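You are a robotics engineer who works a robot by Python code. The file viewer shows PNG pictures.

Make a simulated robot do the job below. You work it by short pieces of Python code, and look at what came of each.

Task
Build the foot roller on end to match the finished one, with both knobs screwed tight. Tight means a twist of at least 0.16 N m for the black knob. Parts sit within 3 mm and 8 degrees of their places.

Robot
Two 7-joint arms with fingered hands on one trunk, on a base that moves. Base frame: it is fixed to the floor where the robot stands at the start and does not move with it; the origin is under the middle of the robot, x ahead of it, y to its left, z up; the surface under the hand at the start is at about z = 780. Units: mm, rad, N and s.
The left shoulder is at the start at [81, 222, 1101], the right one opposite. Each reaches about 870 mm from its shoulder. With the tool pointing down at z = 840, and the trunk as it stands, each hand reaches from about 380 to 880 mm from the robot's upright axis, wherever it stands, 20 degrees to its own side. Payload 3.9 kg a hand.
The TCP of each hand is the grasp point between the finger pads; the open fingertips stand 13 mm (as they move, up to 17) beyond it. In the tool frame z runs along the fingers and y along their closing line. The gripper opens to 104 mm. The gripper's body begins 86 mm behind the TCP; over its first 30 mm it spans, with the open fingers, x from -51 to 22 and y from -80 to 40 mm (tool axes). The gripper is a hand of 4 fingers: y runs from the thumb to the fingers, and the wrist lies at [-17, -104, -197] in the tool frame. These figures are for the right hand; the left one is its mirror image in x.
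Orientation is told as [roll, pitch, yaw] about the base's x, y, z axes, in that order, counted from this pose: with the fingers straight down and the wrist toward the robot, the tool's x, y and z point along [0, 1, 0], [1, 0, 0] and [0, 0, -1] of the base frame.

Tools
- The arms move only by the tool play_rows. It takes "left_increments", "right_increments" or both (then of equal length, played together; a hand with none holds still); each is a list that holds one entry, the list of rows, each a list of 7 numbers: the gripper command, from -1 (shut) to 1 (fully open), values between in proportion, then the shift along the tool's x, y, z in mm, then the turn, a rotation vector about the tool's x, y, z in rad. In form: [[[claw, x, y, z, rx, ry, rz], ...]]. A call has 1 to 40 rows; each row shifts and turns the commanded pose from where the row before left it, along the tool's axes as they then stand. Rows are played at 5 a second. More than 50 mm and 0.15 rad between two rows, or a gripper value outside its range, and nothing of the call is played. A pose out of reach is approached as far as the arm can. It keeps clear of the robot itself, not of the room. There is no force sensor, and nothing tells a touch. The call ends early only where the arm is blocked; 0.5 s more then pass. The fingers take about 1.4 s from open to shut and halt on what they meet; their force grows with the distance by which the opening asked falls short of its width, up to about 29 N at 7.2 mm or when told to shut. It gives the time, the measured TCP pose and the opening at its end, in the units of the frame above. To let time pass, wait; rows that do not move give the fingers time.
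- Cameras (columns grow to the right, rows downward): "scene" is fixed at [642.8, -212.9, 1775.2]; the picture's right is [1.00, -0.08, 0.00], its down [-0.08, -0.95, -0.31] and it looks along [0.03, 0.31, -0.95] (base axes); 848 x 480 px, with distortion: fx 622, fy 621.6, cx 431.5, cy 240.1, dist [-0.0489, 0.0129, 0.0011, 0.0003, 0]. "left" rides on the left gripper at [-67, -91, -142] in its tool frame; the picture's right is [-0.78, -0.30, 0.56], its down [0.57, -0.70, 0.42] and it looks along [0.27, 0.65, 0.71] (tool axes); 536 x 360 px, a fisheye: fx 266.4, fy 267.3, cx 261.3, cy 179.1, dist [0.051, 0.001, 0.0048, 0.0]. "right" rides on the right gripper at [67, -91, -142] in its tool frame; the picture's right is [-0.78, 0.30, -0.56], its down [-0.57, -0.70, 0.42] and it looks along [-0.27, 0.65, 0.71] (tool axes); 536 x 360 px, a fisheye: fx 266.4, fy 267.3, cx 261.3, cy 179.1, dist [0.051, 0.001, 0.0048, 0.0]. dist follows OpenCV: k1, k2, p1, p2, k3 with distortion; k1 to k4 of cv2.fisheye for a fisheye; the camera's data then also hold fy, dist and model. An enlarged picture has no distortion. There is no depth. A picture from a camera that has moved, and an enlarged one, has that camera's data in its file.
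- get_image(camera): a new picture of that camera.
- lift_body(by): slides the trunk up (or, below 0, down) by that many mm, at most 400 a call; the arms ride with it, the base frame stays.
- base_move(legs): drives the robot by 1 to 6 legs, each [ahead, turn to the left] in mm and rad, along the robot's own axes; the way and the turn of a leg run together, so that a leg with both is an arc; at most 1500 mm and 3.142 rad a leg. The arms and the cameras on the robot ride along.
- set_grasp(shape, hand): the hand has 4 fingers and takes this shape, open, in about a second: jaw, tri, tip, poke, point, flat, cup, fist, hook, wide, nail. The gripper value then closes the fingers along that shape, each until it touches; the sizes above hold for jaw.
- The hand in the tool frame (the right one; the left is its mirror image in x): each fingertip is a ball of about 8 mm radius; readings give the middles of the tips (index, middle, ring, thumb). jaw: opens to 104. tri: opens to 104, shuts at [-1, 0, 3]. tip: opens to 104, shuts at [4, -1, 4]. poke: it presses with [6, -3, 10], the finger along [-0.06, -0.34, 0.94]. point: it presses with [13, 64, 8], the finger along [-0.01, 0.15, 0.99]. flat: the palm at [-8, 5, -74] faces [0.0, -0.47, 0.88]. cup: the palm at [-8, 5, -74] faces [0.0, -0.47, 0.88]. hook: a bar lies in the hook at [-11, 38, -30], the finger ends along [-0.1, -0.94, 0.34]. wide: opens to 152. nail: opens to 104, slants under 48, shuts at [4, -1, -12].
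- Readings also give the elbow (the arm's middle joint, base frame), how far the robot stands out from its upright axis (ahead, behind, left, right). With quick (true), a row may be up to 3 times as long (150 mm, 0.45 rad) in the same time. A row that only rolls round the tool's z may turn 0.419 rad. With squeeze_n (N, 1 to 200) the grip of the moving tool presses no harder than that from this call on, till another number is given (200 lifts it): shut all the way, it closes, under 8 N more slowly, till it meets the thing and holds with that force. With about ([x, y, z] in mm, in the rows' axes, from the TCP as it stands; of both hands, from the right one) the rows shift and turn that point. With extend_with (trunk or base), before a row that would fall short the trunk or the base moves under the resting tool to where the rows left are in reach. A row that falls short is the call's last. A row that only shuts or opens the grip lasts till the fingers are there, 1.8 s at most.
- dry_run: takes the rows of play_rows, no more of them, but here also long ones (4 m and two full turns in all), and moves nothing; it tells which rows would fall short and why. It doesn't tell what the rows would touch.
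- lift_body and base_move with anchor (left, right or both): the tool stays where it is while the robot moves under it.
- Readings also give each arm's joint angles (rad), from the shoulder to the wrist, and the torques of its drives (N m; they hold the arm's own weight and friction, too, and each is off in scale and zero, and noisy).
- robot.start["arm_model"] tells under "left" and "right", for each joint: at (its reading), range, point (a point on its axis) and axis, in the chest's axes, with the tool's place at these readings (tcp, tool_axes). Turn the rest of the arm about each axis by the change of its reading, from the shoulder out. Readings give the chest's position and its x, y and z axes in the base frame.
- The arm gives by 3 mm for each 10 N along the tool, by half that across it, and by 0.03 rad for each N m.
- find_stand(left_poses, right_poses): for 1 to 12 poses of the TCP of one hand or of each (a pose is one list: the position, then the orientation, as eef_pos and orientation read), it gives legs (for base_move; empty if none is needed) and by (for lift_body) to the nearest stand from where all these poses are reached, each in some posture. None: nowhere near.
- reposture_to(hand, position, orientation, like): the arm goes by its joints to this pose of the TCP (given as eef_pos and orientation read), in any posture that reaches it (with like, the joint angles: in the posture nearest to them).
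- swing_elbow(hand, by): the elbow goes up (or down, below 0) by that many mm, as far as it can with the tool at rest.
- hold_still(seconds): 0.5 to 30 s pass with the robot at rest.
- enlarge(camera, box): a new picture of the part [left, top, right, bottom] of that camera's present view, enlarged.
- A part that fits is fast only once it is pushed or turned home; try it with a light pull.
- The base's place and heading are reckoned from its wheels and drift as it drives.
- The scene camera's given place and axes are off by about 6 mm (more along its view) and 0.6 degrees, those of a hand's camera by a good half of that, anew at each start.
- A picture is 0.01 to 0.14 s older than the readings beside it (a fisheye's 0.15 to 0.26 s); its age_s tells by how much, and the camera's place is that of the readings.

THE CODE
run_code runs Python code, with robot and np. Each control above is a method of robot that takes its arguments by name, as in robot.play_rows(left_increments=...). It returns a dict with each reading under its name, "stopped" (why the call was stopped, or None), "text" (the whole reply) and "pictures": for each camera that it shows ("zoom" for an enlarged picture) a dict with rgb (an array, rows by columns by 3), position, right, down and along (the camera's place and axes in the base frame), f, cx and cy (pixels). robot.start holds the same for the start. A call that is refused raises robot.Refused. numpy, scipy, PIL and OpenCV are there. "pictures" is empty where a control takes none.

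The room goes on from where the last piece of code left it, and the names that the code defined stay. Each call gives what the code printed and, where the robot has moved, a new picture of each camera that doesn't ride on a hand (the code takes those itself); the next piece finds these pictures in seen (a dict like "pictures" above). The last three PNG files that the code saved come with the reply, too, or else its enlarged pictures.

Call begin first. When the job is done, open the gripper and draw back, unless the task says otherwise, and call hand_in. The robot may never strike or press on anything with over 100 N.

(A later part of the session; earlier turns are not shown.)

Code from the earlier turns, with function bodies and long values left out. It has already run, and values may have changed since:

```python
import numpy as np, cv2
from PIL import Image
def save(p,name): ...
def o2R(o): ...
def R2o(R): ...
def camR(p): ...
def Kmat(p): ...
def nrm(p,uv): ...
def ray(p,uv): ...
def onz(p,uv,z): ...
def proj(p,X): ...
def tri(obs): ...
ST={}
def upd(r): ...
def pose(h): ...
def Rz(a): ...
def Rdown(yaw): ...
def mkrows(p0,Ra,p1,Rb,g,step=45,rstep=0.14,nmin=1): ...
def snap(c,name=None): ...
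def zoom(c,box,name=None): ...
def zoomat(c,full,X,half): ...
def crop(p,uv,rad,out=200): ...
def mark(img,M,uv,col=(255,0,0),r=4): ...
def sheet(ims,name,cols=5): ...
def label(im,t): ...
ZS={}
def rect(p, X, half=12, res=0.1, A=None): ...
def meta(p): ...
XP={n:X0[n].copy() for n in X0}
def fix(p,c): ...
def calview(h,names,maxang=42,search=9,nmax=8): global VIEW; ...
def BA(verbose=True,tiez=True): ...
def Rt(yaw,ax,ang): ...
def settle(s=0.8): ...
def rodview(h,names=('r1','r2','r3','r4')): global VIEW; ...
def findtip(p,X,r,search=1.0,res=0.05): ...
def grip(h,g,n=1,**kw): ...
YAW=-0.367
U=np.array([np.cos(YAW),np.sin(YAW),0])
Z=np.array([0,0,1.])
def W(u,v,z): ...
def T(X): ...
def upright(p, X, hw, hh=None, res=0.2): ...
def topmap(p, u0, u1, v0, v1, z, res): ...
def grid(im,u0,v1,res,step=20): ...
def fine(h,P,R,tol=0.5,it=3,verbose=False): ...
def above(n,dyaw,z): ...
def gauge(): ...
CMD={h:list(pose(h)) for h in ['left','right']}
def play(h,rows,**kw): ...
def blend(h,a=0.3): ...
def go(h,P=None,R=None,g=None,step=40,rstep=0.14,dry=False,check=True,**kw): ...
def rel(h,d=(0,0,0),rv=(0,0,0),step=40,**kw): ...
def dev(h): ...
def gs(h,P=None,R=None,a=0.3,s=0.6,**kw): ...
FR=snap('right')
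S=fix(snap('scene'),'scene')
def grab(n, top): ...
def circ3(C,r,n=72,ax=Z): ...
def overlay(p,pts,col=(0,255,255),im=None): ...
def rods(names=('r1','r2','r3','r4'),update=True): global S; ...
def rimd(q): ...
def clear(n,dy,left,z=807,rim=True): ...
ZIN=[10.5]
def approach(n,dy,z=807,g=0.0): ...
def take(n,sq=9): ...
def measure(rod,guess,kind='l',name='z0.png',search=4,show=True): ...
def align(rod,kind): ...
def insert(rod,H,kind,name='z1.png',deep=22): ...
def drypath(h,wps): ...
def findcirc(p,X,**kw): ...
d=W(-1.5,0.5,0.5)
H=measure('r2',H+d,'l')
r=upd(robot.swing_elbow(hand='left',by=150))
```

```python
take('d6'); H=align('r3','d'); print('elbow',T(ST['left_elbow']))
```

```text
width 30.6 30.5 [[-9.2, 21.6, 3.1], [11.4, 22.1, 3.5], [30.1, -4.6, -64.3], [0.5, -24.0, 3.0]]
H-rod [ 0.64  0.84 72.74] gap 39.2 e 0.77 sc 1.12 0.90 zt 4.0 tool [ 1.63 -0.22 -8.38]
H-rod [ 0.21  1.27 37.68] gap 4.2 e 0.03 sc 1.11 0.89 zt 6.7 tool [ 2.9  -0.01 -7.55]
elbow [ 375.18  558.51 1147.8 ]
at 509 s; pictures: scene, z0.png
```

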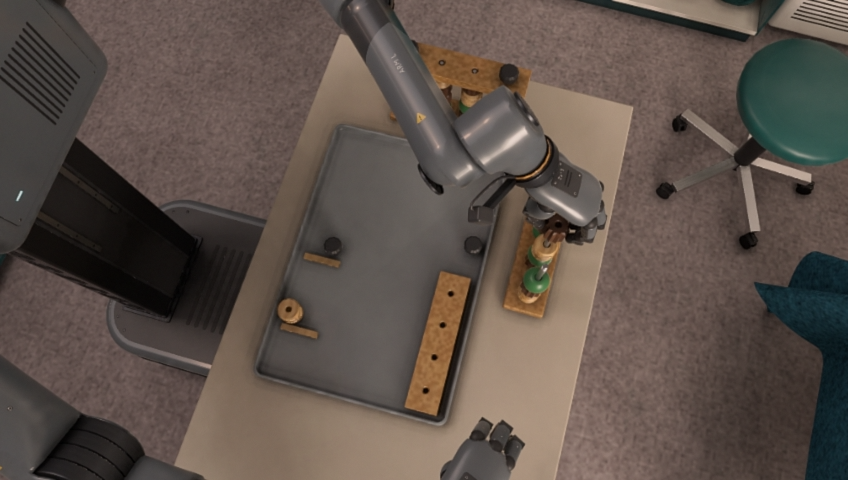

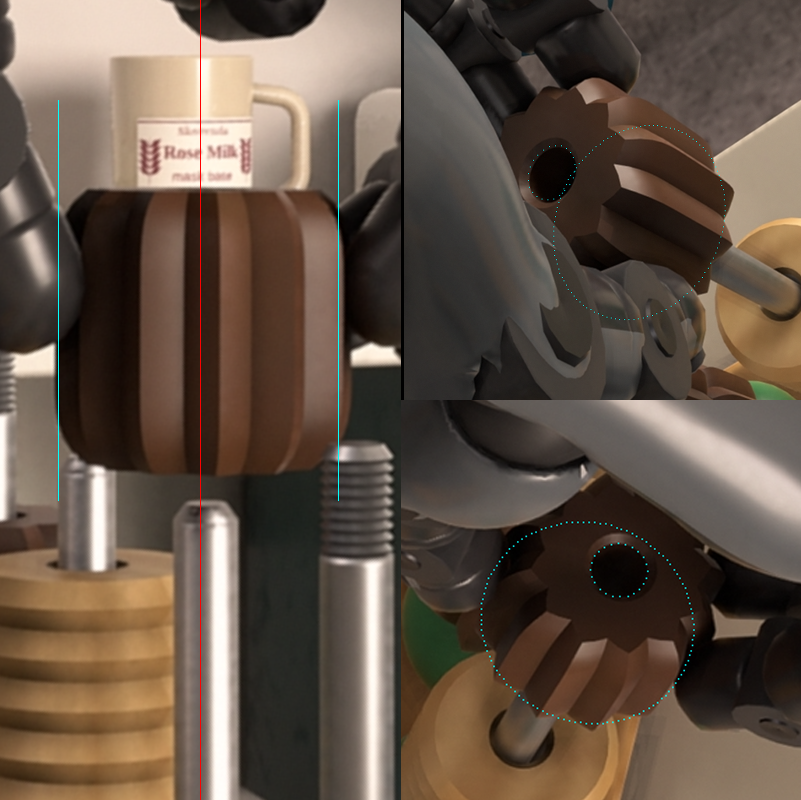

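```python
ZIN[0]=7.0
insert('r3',H+W(-0.2,-0.3,0),'d'); ims=rods()
approach('l5',0.1,z=808.5); print('elbow',T(ST['left_elbow'])); take('l5'); H=align('r4','l')
```

```text
H-rod [-0.3   0.9  23.94] gap -9.6 e 0.49 sc 1.09 0.69 zt 7.2 tool [ 3.21 -0.51 -6.99]
r1 [-0.19 -0.07] 0.65; r2 [-0.08 -0.08] 0.64; r3 [-0.09 -0.04] 0.66; r4 [-0.22 -0.14] 0.79; 
l5 seen off [0.01 1.08] 0.83 dev [ 0.72 -0.01  0.06]
elbow [ 302.56  515.28 1022.1 ]
width 29.2 27.9 [[-10.0, 21.1, 4.7], [11.4, 21.4, 4.2], [30.1, -4.9, -63.9], [0.1, -24.4, 3.1]]
H-rod [-1.14 -0.16 59.89] gap 26.4 e 0.32 sc 0.95 0.81 zt 9.6 tool [ 0.49 -1.12 -9.28]
H-rod [ 0.73 -0.08 38.27] gap 4.8 e 0.57 sc 0.95 0.82 zt 8.6 tool [ 0.4  -0.39 -9.05]
at 537 s; pictures: scene, z1.png, z0.png
```

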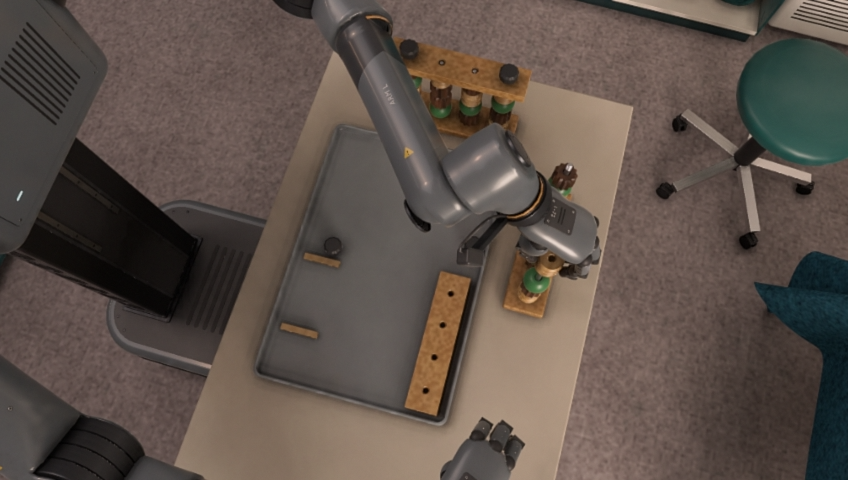

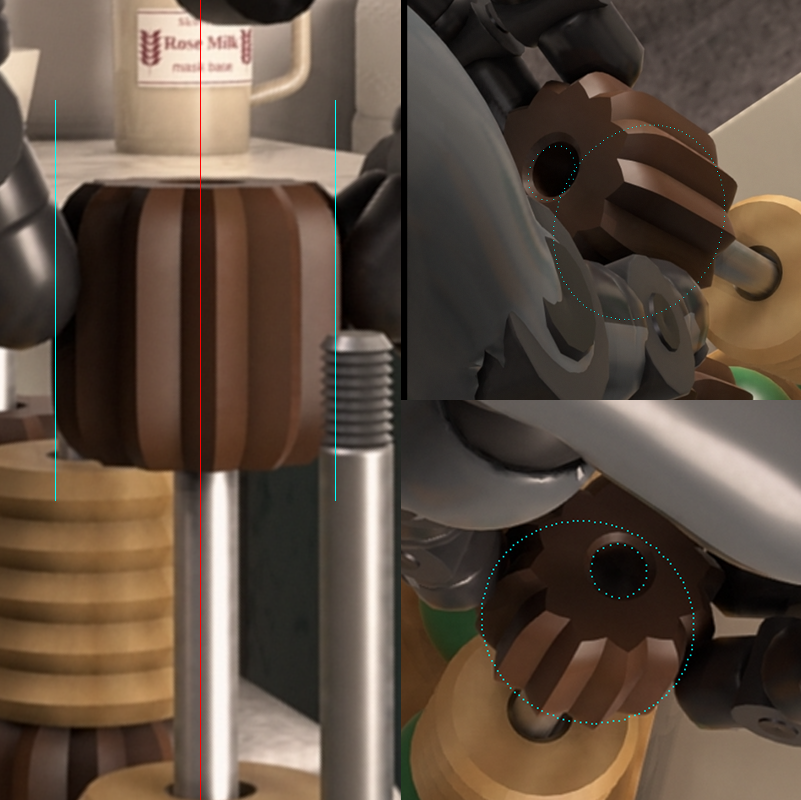

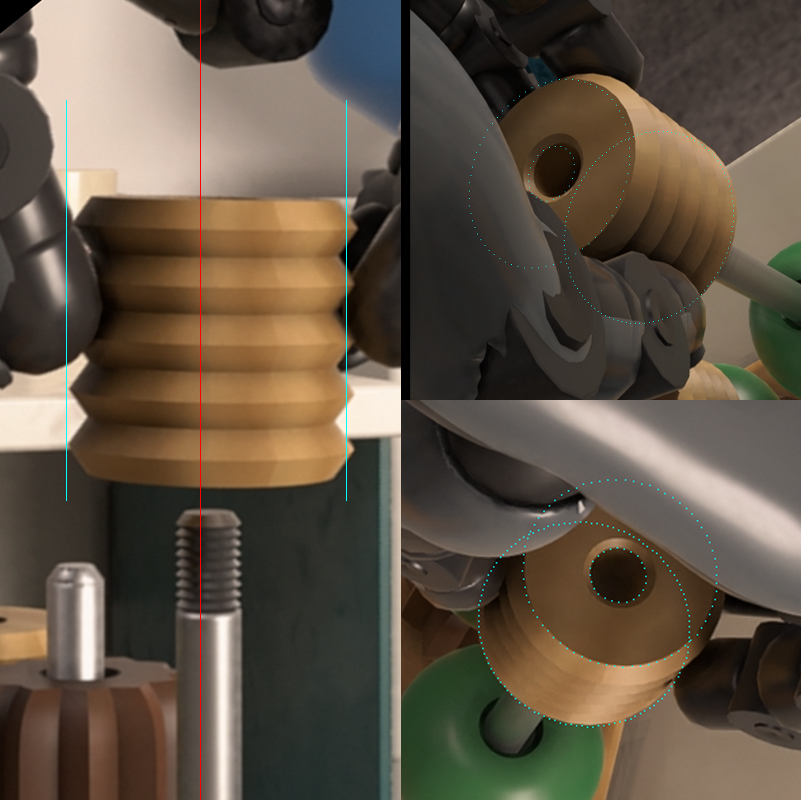

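```python
insert('r4',H+W(-0.3,0,0),'l'); ims=rods()
gs('left',W(600,330,960),Rdown(YAW))
F=snap('left'); ff=fix(F,'left'); p=fix(zoomat('left',ff,W(774,376,880),85),'left')
Image.fromarray(upright(p,W(774,376,880),130,100,0.3)[0]).save('z0.png')
pr=fix(zoomat('right',fix(FR,'right'),W(774,340,880),70),'right'); Image.fromarray(upright(pr,W(774,298,880),70,100,0.25)[0]).save('z1.png')
pa=fix(zoom('scene',[340,255,560,435]),'scene'); Image.fromarray(grid(topmap(pa,600,720,50,310,800,0.3),600,310,0.3,10)).save('z2.png')
```

```text
H-rod [ 0.98  0.19 23.73] gap -9.8 e 0.32 sc 0.95 0.86 zt 6.0 tool [ 0.62  0.16 -8.27]
r1 [-0.17 -0.12] 0.67; r2 [-0.18  0.2 ] 0.57; r3 [ 0.02 -0.05] 0.55; r4 [-0.26 -0.15] 0.78;
at 548 s; pictures: scene, z0.png, z1.png, z2.png
```

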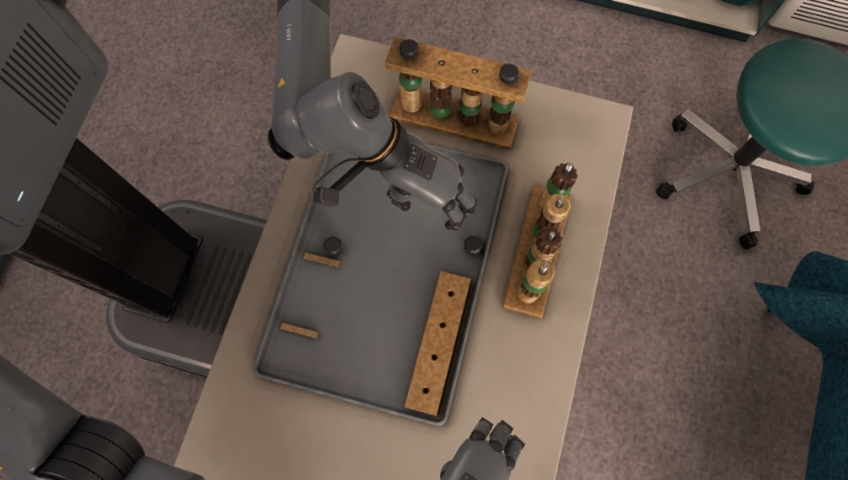

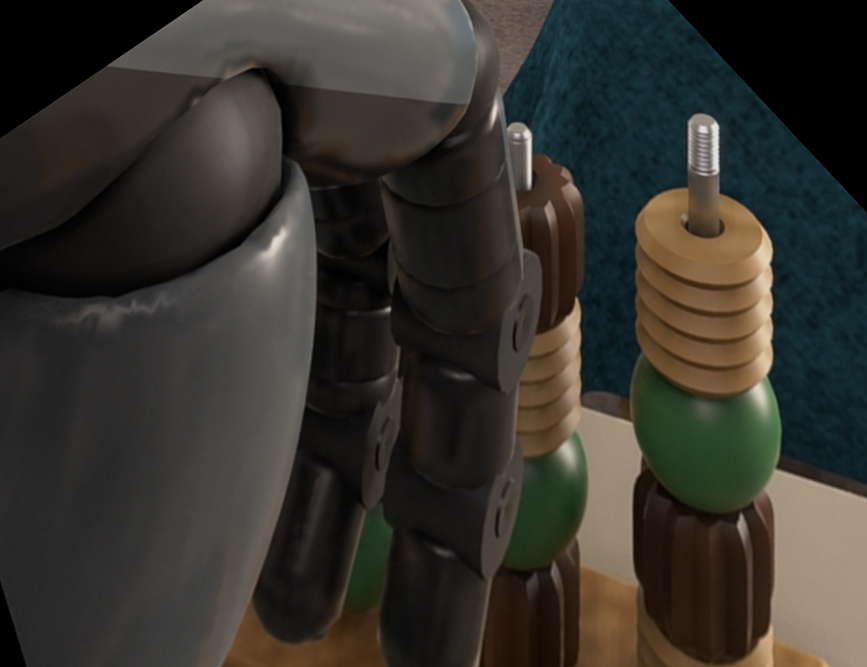

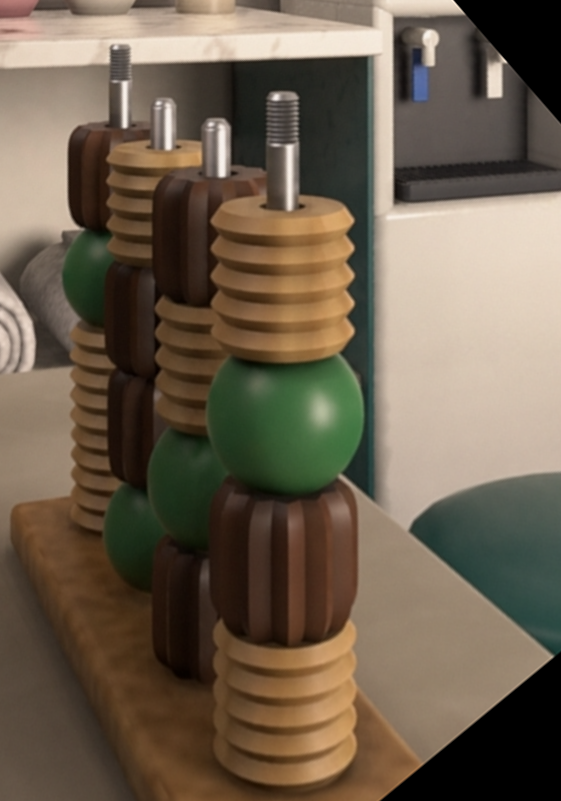

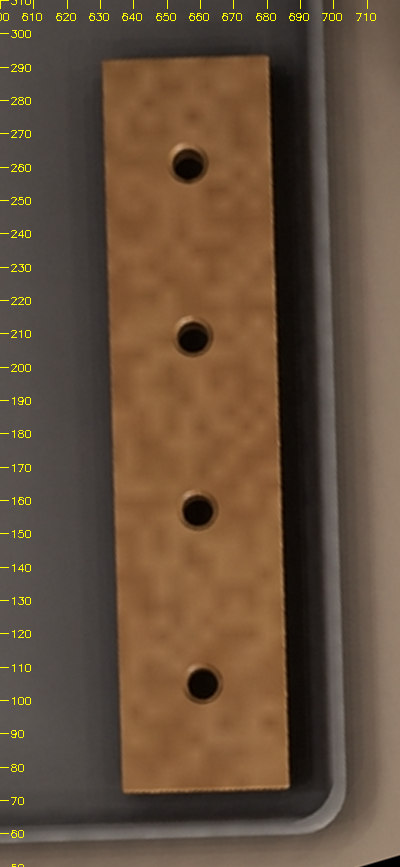

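```python
RP=Rdown(YAW+0.028)
go('left',W(650,182.3,900),RP,g=0.5); settle(); blend('left',0.4)
gs('left',W(650,182.3,830),RP,a=0.4,step=25); gs('left',W(650,182.3,807.5),RP,step=6); print(dev('left'),ST['left_fingertips'])
save(zoomat('right',fix(FR,'right'),W(690,183,805),35),'z0.png')
rel('left',RP[:,1]*-28,step=3); settle(); print(dev('left'))
pa=fix(zoom('scene',[340,255,560,435]),'scene'); Image.fromarray(grid(topmap(pa,580,720,50,310,800,0.3),580,310,0.3,10)).save('z2.png')
save(zoomat('right',fix(FR,'right'),W(660,183,805),45),'z1.png')
```

```text
(array([0.4 , 0.66, 0.21]), array([ 1.48, -2.76, -0.7 ])) [[-10.6, 45.7, 4.2], [10.8, 47.3, 4.7], [29.6, -7.4, -54.1], [0.1, -48.0, 3.2]]
(array([ 0.44,  0.02, -0.09]), array([2.36, 1.27, 3.3 ]))
at 557 s; pictures: scene, z0.png, z2.png, z1.png
```

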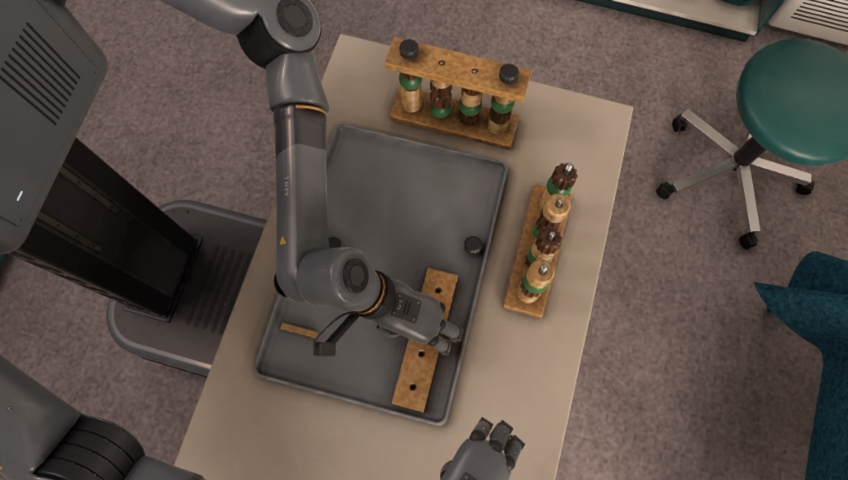

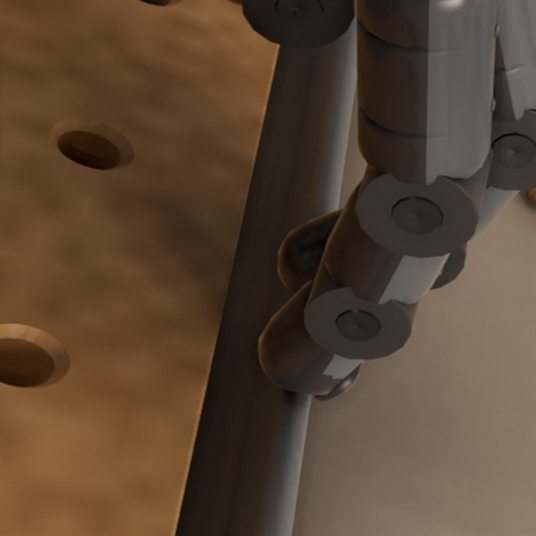

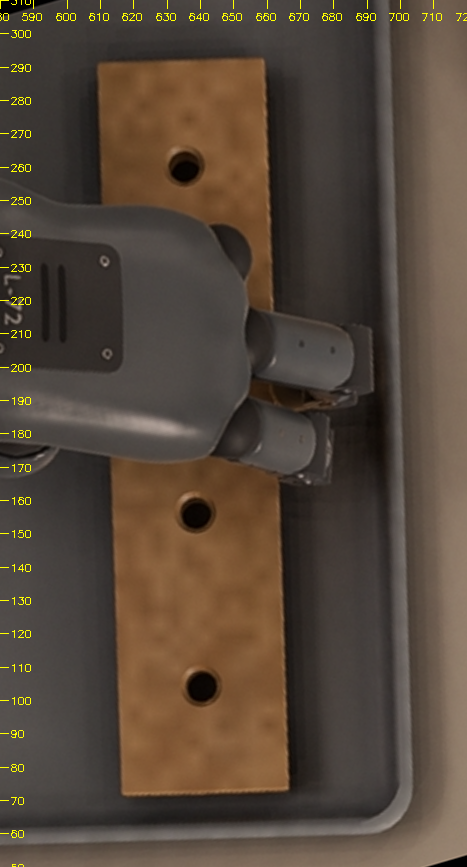

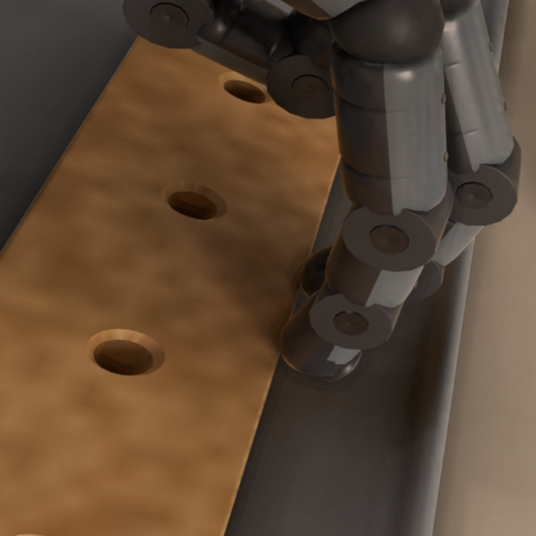

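```python
h1=findcirc(pa,W(635,260,799.4),rad=(4.5,4.9))[0]; h4=findcirc(pa,W(640.5,104,799.4),rad=(4.5,4.9))[0]; print(T(h1),T(h4))
C=(h1+h4)/2; d=T(h1-h4); ya=-np.arctan2(d[0],d[1]); print(T(C),ya)
RP=Rdown(YAW+ya); P=C.copy(); P[2]=807.5
go('left',P-RP@[0.7,-0.8,0],RP,step=5); grip('left',0.3); P[2]=798.5; gs('left',P-RP@[0.7,-0.8,0],RP,step=3,a=0.1); print(dev('left'))
grip('left',-1,squeeze_n=20); settle(0.6); print(ST['left_gripper_width'],ST['left_fingertips'])
ZP=799.4-CMD['left'][0][2]
save(zoomat('right',fix(FR,'right'),W(640,183,805),55),'z0.png')
rel('left',[0,0,12],step=4); settle(0.6); print(ST['left_gripper_width'],ST['left_fingertips'])
save(zoomat('right',fix(FR,'right'),W(640,183,805),100),'z1.png')
```

```text
[635.05 260.29 799.4 ] [640.33 104.15 799.4 ]
[637.69 182.22 799.4 ] 0.033833066258501465
(array([-0.23, -1.  , -0.45]), array([-5.45,  1.63, -4.34]))
42.2 [[-8.3, 27.9, 3.6], [11.8, 29.4, 2.8], [29.4, -5.8, -62.7], [-0.6, -32.3, 3.3]]
42.2 [[-8.3, 27.9, 3.6], [11.8, 29.4, 2.8], [29.8, -6.0, -63.7], [-0.6, -32.3, 3.3]]
at 565 s; pictures: scene, z0.png, z1.png
```

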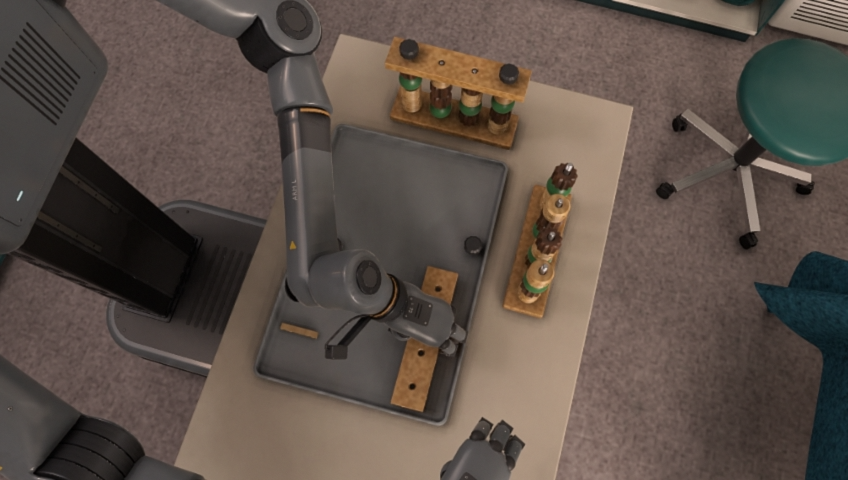

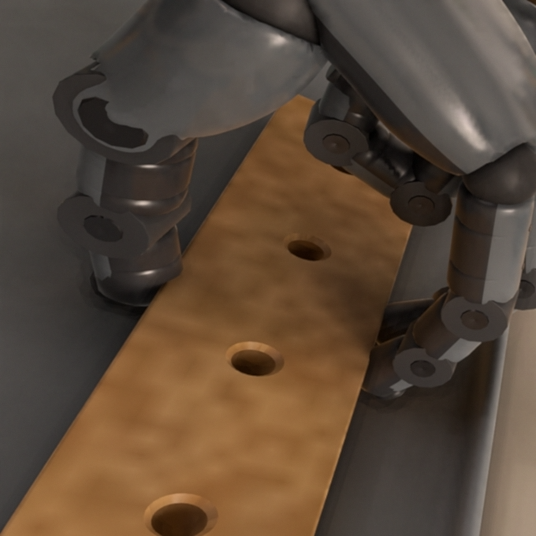

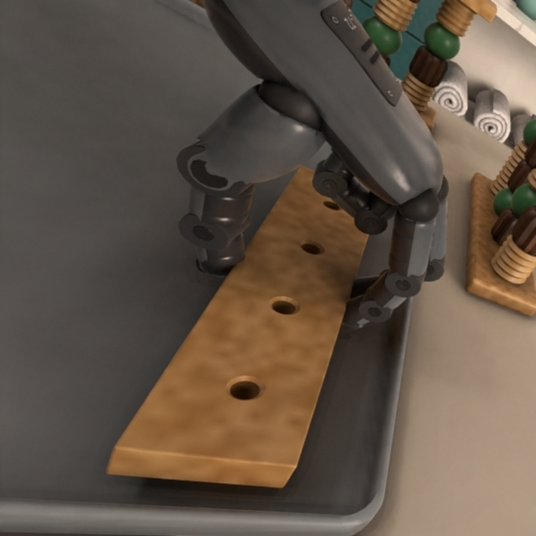

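```python
go('left',W(638,195,850),step=15); go('left',W(640,340,1000),step=25)
RC=(XP['r1']+XP['r4'])/2; P=RC.copy(); P[2]=995
gs('left',P-Rdown(YAW)@[0.7,-1.5,0],Rdown(YAW),step=20,s=1,a=0.4); print(ST['left_gripper_width'],dev('left'))
zc=CMD['left'][0][2]+ZP
ff=fix(snap('left'),'left'); pl=fix(zoomat('left',ff,np.r_[(XP['r3']+XP['r4'])[:2]/2,zc],70),'left'); save(pl,'z0.png')
ps=fix(zoomat('scene',S,np.r_[RC[:2],zc],85),'scene'); save(ps,'z1.png')
pr=fix(zoomat('right',fix(FR,'right'),np.r_[XP['r3'][:2],zc-20],50),'right'); Image.fromarray(upright(pr,np.r_[XP['r3'][:2],zc-20],70,45,0.15)[0]).save('z2.png')
```

```text
41.1 (array([ 0.14,  1.18, -0.96]), array([-0.6,  3.6,  0.6]))
at 571 s; pictures: scene, z0.png, z1.png, z2.png
```

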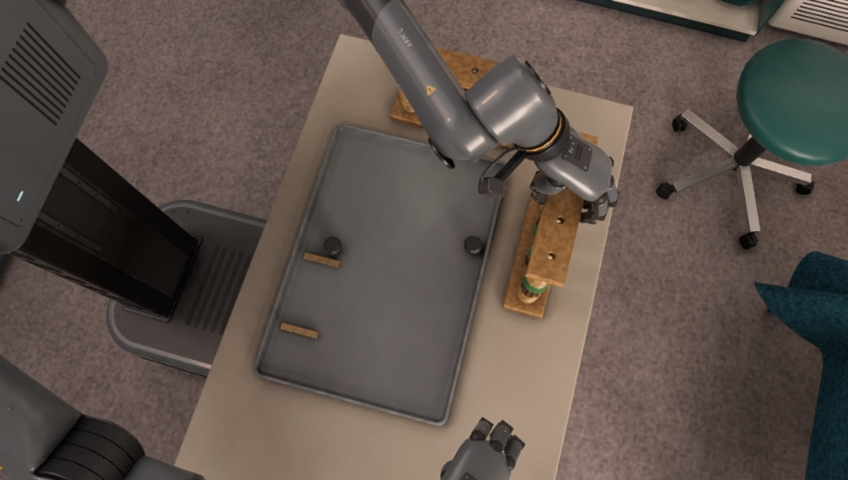

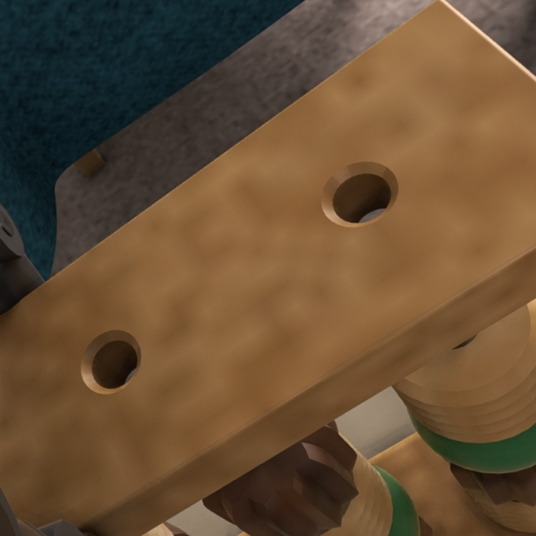

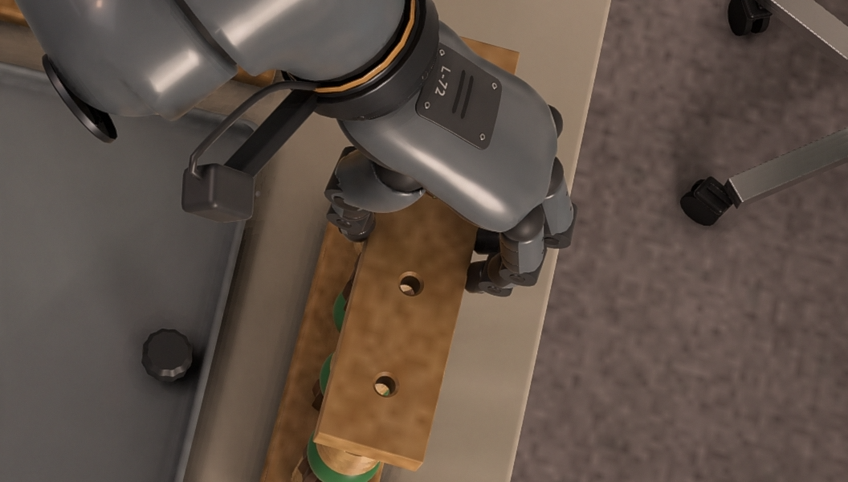

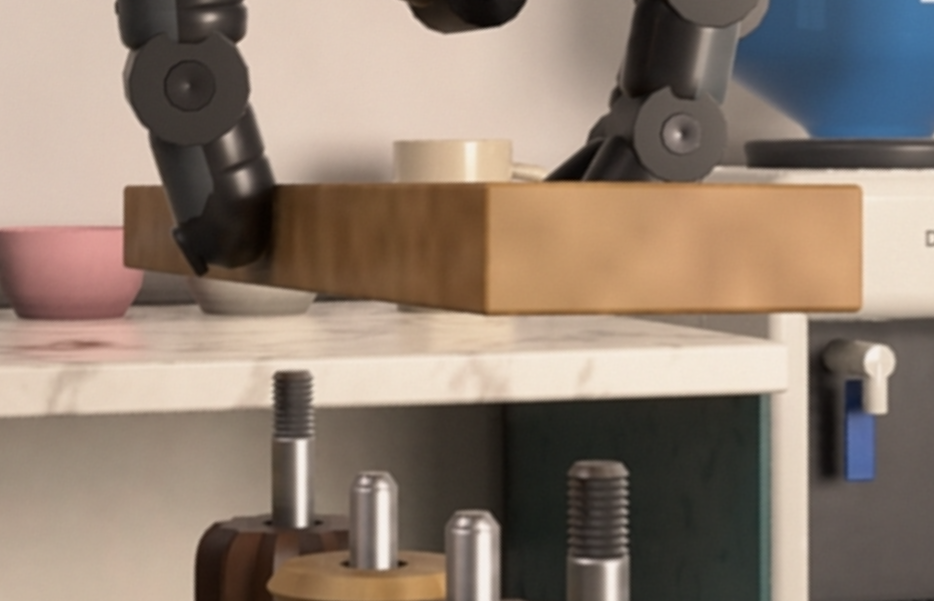

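```python
rel('left',rv=U*0.015); settle(0.8)
def mplate(show=True,search=5):
    zc=CMD['left'][0][2]+ZP; out=[]; ims=[]
    ff=fix(snap('left'),'left'); pl=fix(zoomat('left',ff,np.r_[(XP['r3']+XP['r4'])[:2]/2,zc],60),'left')
    ps=fix(zoomat('scene',S,np.r_[(XP['r3']+XP['r4'])[:2]/2,zc],40),'scene')
    for n in ['r3','r4']:
        g=np.r_[XP[n][:2],zc]
        Ya,ra,sa,va=findcirc(pl,g,search=search,rad=(4.5,4.9)); Yb,rb,sb,vb=findcirc(ps,g,search=search,rad=(4.5,4.9))
        H,e=tri([(pl,proj(pl,Ya)[0]),(ps,proj(ps,Yb)[0])]); ims+=[va,vb]
        print(n,'scene@zc',T(Yb-XP[n])[:2],'left@zc',T(Ya-XP[n])[:2],'tri',T(H-XP[n])[:2],'dz %.1f e %.2f'%(H[2]-zc,e[0]),round(sa,2),round(sb,2),rb); out.append(Yb)
    d=T(out[0]-out[1]); print('yaw err',-np.arctan2(d[0],d[1]),'pitch',d[1])
    if show:
        c=np.r_[XP['r1'][:2],zc+1.5]+W(25,32,0); pc=fix(zoomat('scene',S,c,40),'scene'); t=T(c)
        im=topmap(pc,t[0]-20,t[0]+20,t[1]-20,t[1]+20,t[2],0.1); cv2.line(im,(200,0),(200,400),(255,0,0),1); cv2.line(im,(0,200),(400,200),(255,0,0),1)
        c=np.r_[XP['r4'][:2],zc+1.5]+W(25,-32,0); t=T(c)
        im2=topmap(ps,t[0]-20,t[0]+20,t[1]-20,t[1]+20,t[2],0.1); cv2.line(im2,(200,0),(200,400),(255,0,0),1); cv2.line(im2,(0,200),(400,200),(255,0,0),1)
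        Image.fromarray(np.hstack([np.vstack([np.hstack(ims[:2]),np.hstack(ims[2:])]),im[:400,:400],im2[:400,:400]])).save('z1.png')
        pr=fix(zoomat('right',fix(FR,'right'),np.r_[XP['r3'][:2],zc-20],50),'right'); Image.fromarray(upright(pr,np.r_[XP['r3'][:2],zc-20],70,45,0.15)[0]).save('z2.png')
    return out
out=mplate()
```

```text
r3 scene@zc [0.69 1.28] left@zc [0.8  1.81] tri [0.76 1.59] dz -0.1 e 0.25 0.81 0.59 5.1000000000000005
r4 scene@zc [1.63 1.48] left@zc [1.85 2.16] tri [1.88 1.89] dz -0.4 e 0.32 0.82 0.59 5.1000000000000005
yaw err 0.016101528948202503 pitch 51.78039499412886
at 573 s; pictures: scene, z1.png, z2.png
```

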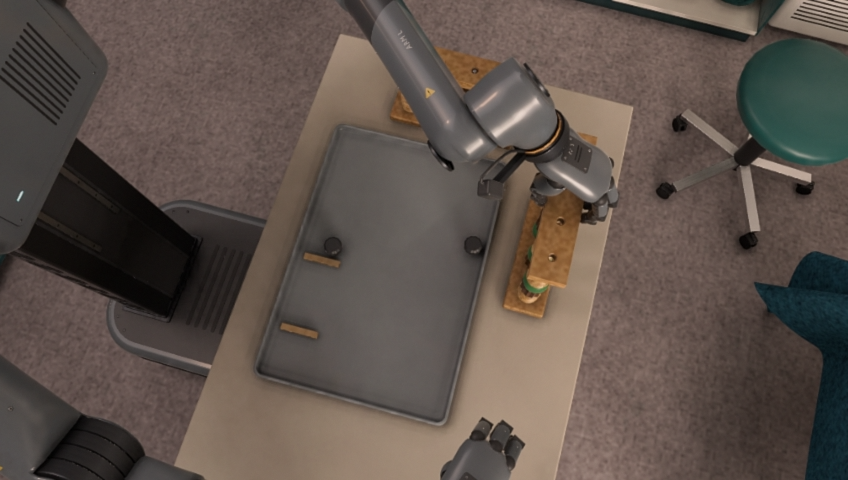

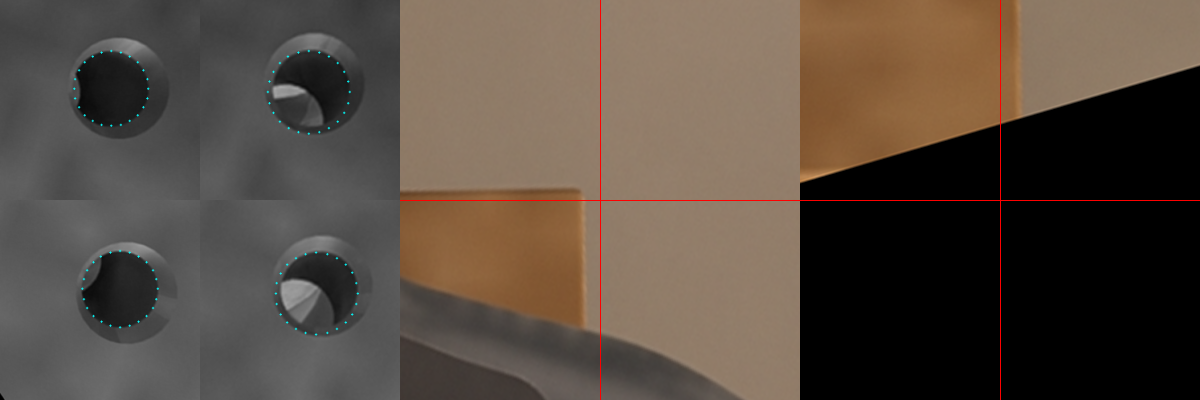

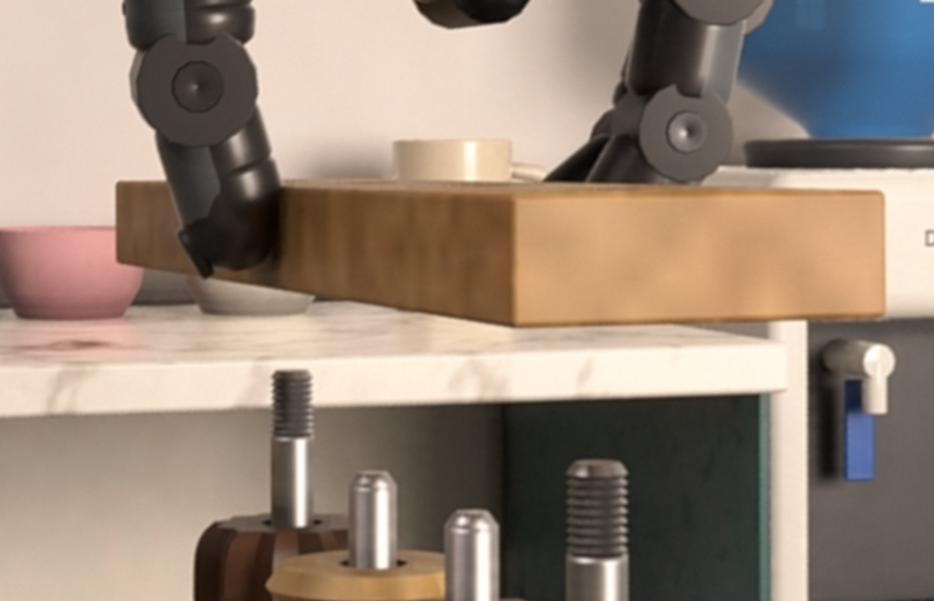

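```python
rel('left',W(-0.3,-1.2,-17),rv=Z*-0.016,step=6); settle(0.8); out=mplate(); print(ST['left_fingertips'],dev('left'))
```

```text
r3 scene@zc [-0.23  0.45] left@zc [-0.6  1. ] tri [-0.06  1.05] dz -1.0 e 0.21 0.83 0.57 4.7
r4 scene@zc [-0.28  0.59] left@zc [-0.59  1.11] tri [-0.12  0.95] dz -0.9 e 0.10 0.82 0.77 4.75
yaw err -0.0030972738069863885 pitch 51.84124858120003
[[-8.3, 27.9, 3.6], [10.3, 27.7, 2.8], [29.8, -6.0, -63.7], [-0.7, -31.6, 3.2]] (array([ 1.52, -0.42,  0.34]), array([-5.62, -1.31,  0.57]))
at 574 s; pictures: scene, z1.png, z2.png
```

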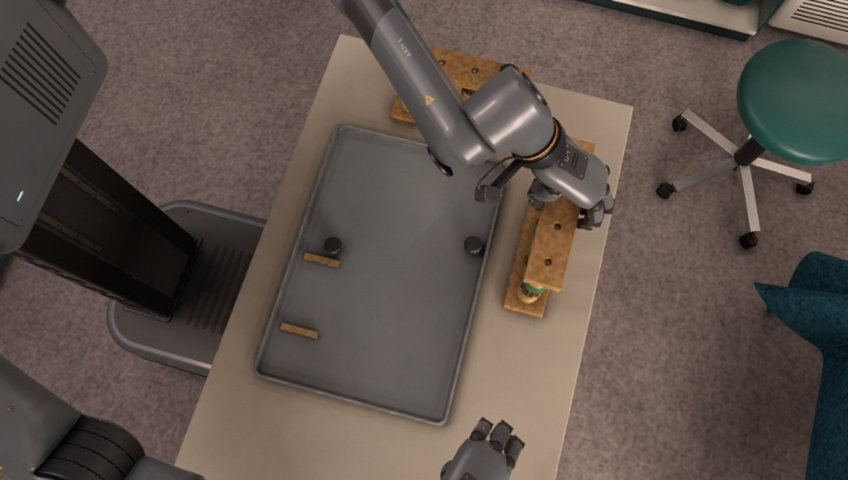

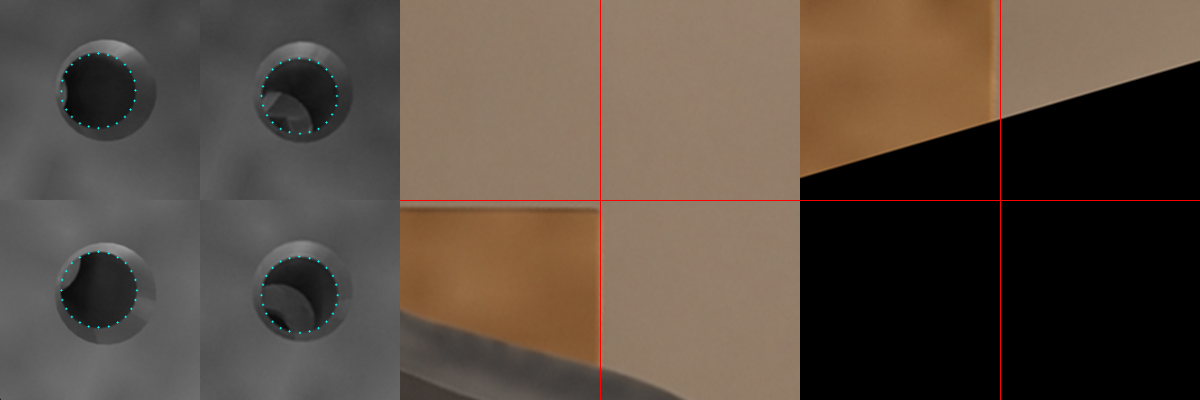

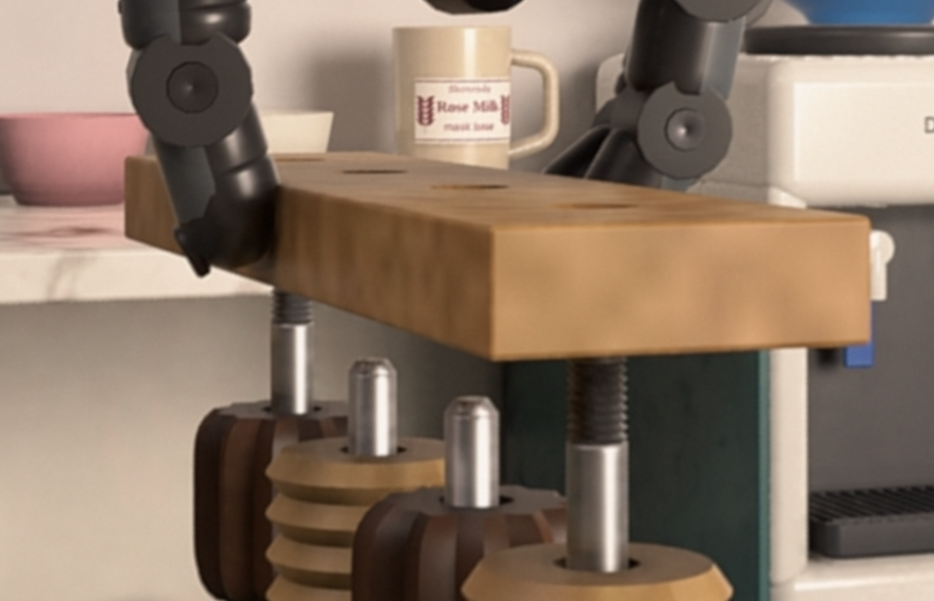

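```python
rel('left',W(0,-0.4,-14),step=2); settle(0.8); out=mplate(); print(ST['left_fingertips'],dev('left'))
```

```text
r3 scene@zc [0.01 0.54] left@zc [-0.58  0.53] tri [0.11 0.86] dz -1.0 e 0.06 0.85 0.82 4.6000000000000005
r4 scene@zc [-0.32  0.41] left@zc [-0.98  0.32] tri [-0.39  0.42] dz -0.6 e 0.23 0.9 0.92 4.7
yaw err -0.008318049707884839 pitch 52.10684566982014
[[-8.3, 27.9, 3.6], [10.3, 27.7, 2.8], [29.8, -6.0, -63.7], [-0.7, -31.6, 3.2]] (array([ 0.4 , -0.45, -0.06]), array([-5.62, -1.31,  0.57]))
at 577 s; pictures: scene, z1.png, z2.png
```

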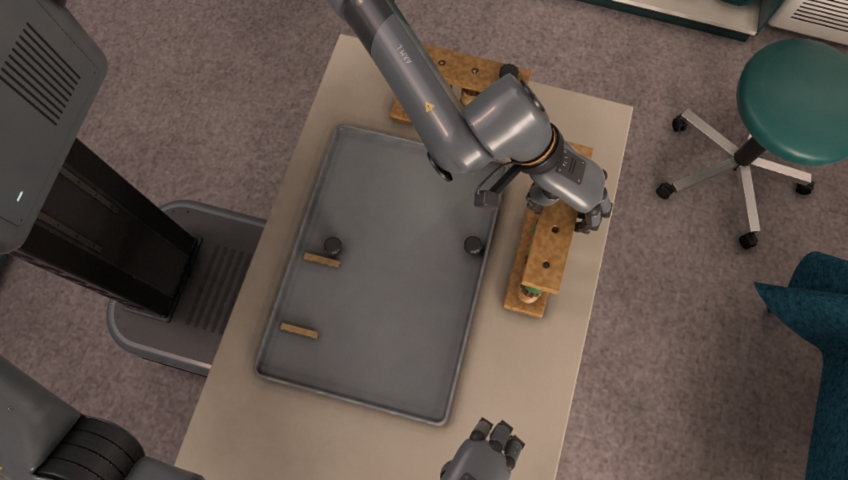

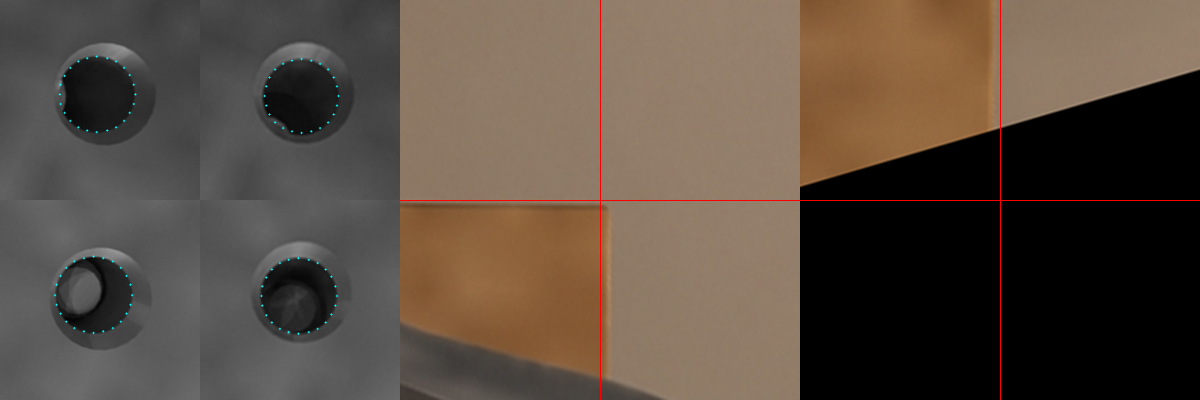

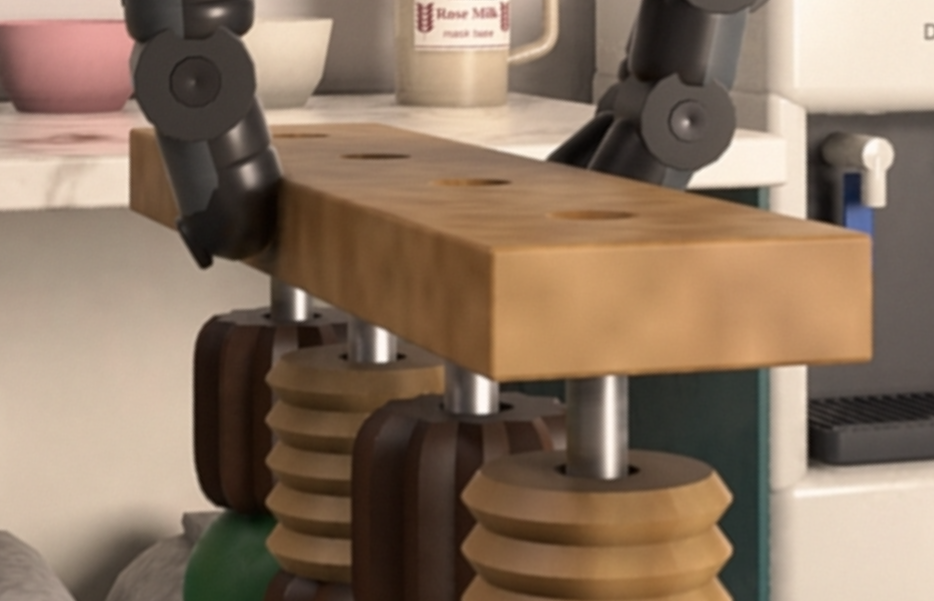

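```python
rel('left',W(-0.1,-0.2,-17.5),step=2); settle(0.6); print(dev('left'),ST['left_fingertips'])
grip('left',0.35); settle(0.6); go('left',np.r_[CMD['left'][0][:2],1020],step=20)
gs('left',W(600,330,1000),g=-0.1)
pr=fix(zoomat('right',fix(FR,'right'),np.r_[XP['r3'][:2],945],50),'right'); Image.fromarray(upright(pr,np.r_[XP['r3'][:2],945],70,45,0.15)[0]).save('z2.png')
sheet(rods(('r1','r4')),'s.png'); zoom('scene',[480,150,620,300],'z1.png')
```

```text
(array([ 1.02, -1.34,  1.14]), array([-5.62, -1.31,  2.57])) [[-8.3, 27.9, 3.6], [10.3, 27.7, 2.8], [29.8, -6.0, -63.7], [0.9, -31.9, 3.3]]
r1 [-0.14 -0.05] 0.7; r4 [-0.26 -0.15] 0.73;
at 585 s; pictures: scene, z2.png, s.png, z1.png
```

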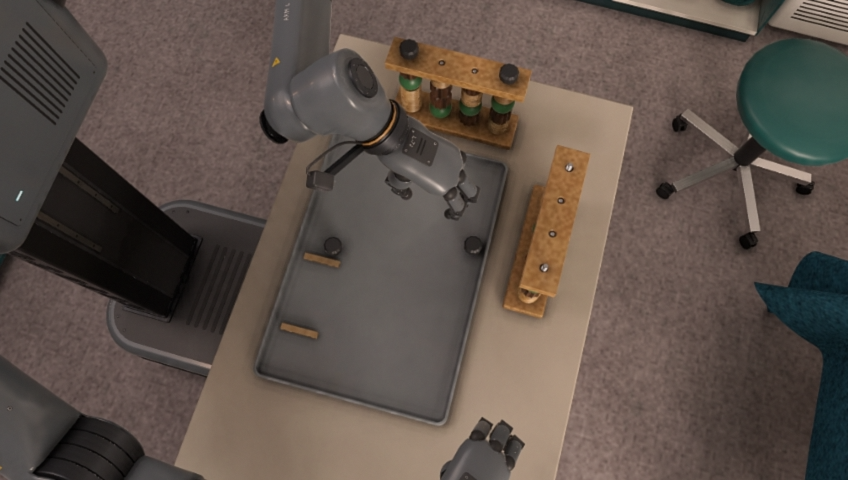

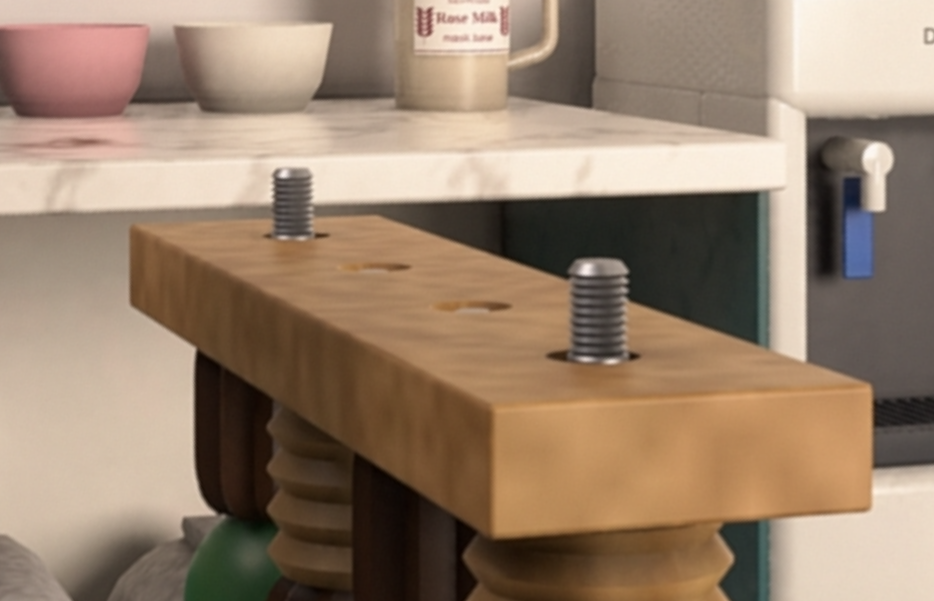

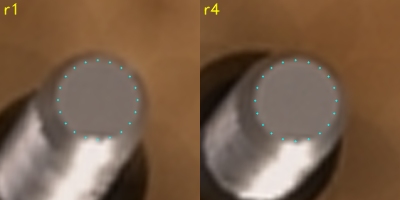

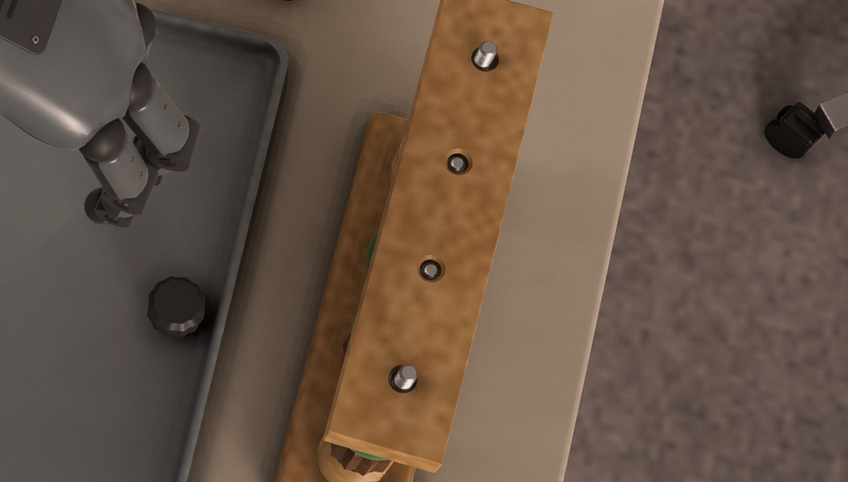

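```python
ims=[]
for n in ['k1','k2']:
    p=fix(zoomat('scene',S,XP[n],40),'scene'); t=T(XP[n]); ims.append(grid(topmap(p,t[0]-30,t[0]+30,t[1]-35,t[1]+25,804,0.125),t[0]-30,t[1]+25,0.125,10)[:480,:480]); ZS[n]=p
sheet(ims,'z0.png')
ims=[]
for X in [W(669.5,347.5,797),W(653,570,958)]:
    p=fix(zoomat('right',fix(FR,'right'),X,20),'right'); ims.append(upright(p,X,25,25,0.1)[0])
sheet(ims,'z1.png')
for rod in ['r1','r4']:
    P=XP[rod].copy(); P[2]=965
    for d in [-1.4,-1.1,-0.9,-0.7,0.6,0.8,1.0]:
        print(rod,d,drypath('left',[(P+[0,0,30],Rdown(YAW)),(P,Rdown(YAW)),(P,Rdown(YAW+d))])[:100])
```

```text
r1 -1.4 left hand would fall short: row 12 (row 12: the arm is stretched; short by 1.0 mm and 0.175 rad; no 
r1 -1.1 every row is in reach
r1 -0.9 every row is in reach
r1 -0.7 every row is in reach
r1 0.6 every row is in reach
r1 0.8 every row is in reach
r1 1.0 every row is in reach
r4 -1.4 left hand would fall short: row 11 (row 11: the arm is stretched; short by 1.0 mm and 0.087 rad; no 
r4 -1.1 every row is in reach
r4 -0.9 every row is in reach
r4 -0.7 every row is in reach
r4 0.6 every row is in reach
r4 0.8 every row is in reach
r4 1.0 every row is in reach
at 585 s; pictures: scene, z0.png, z1.png
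```

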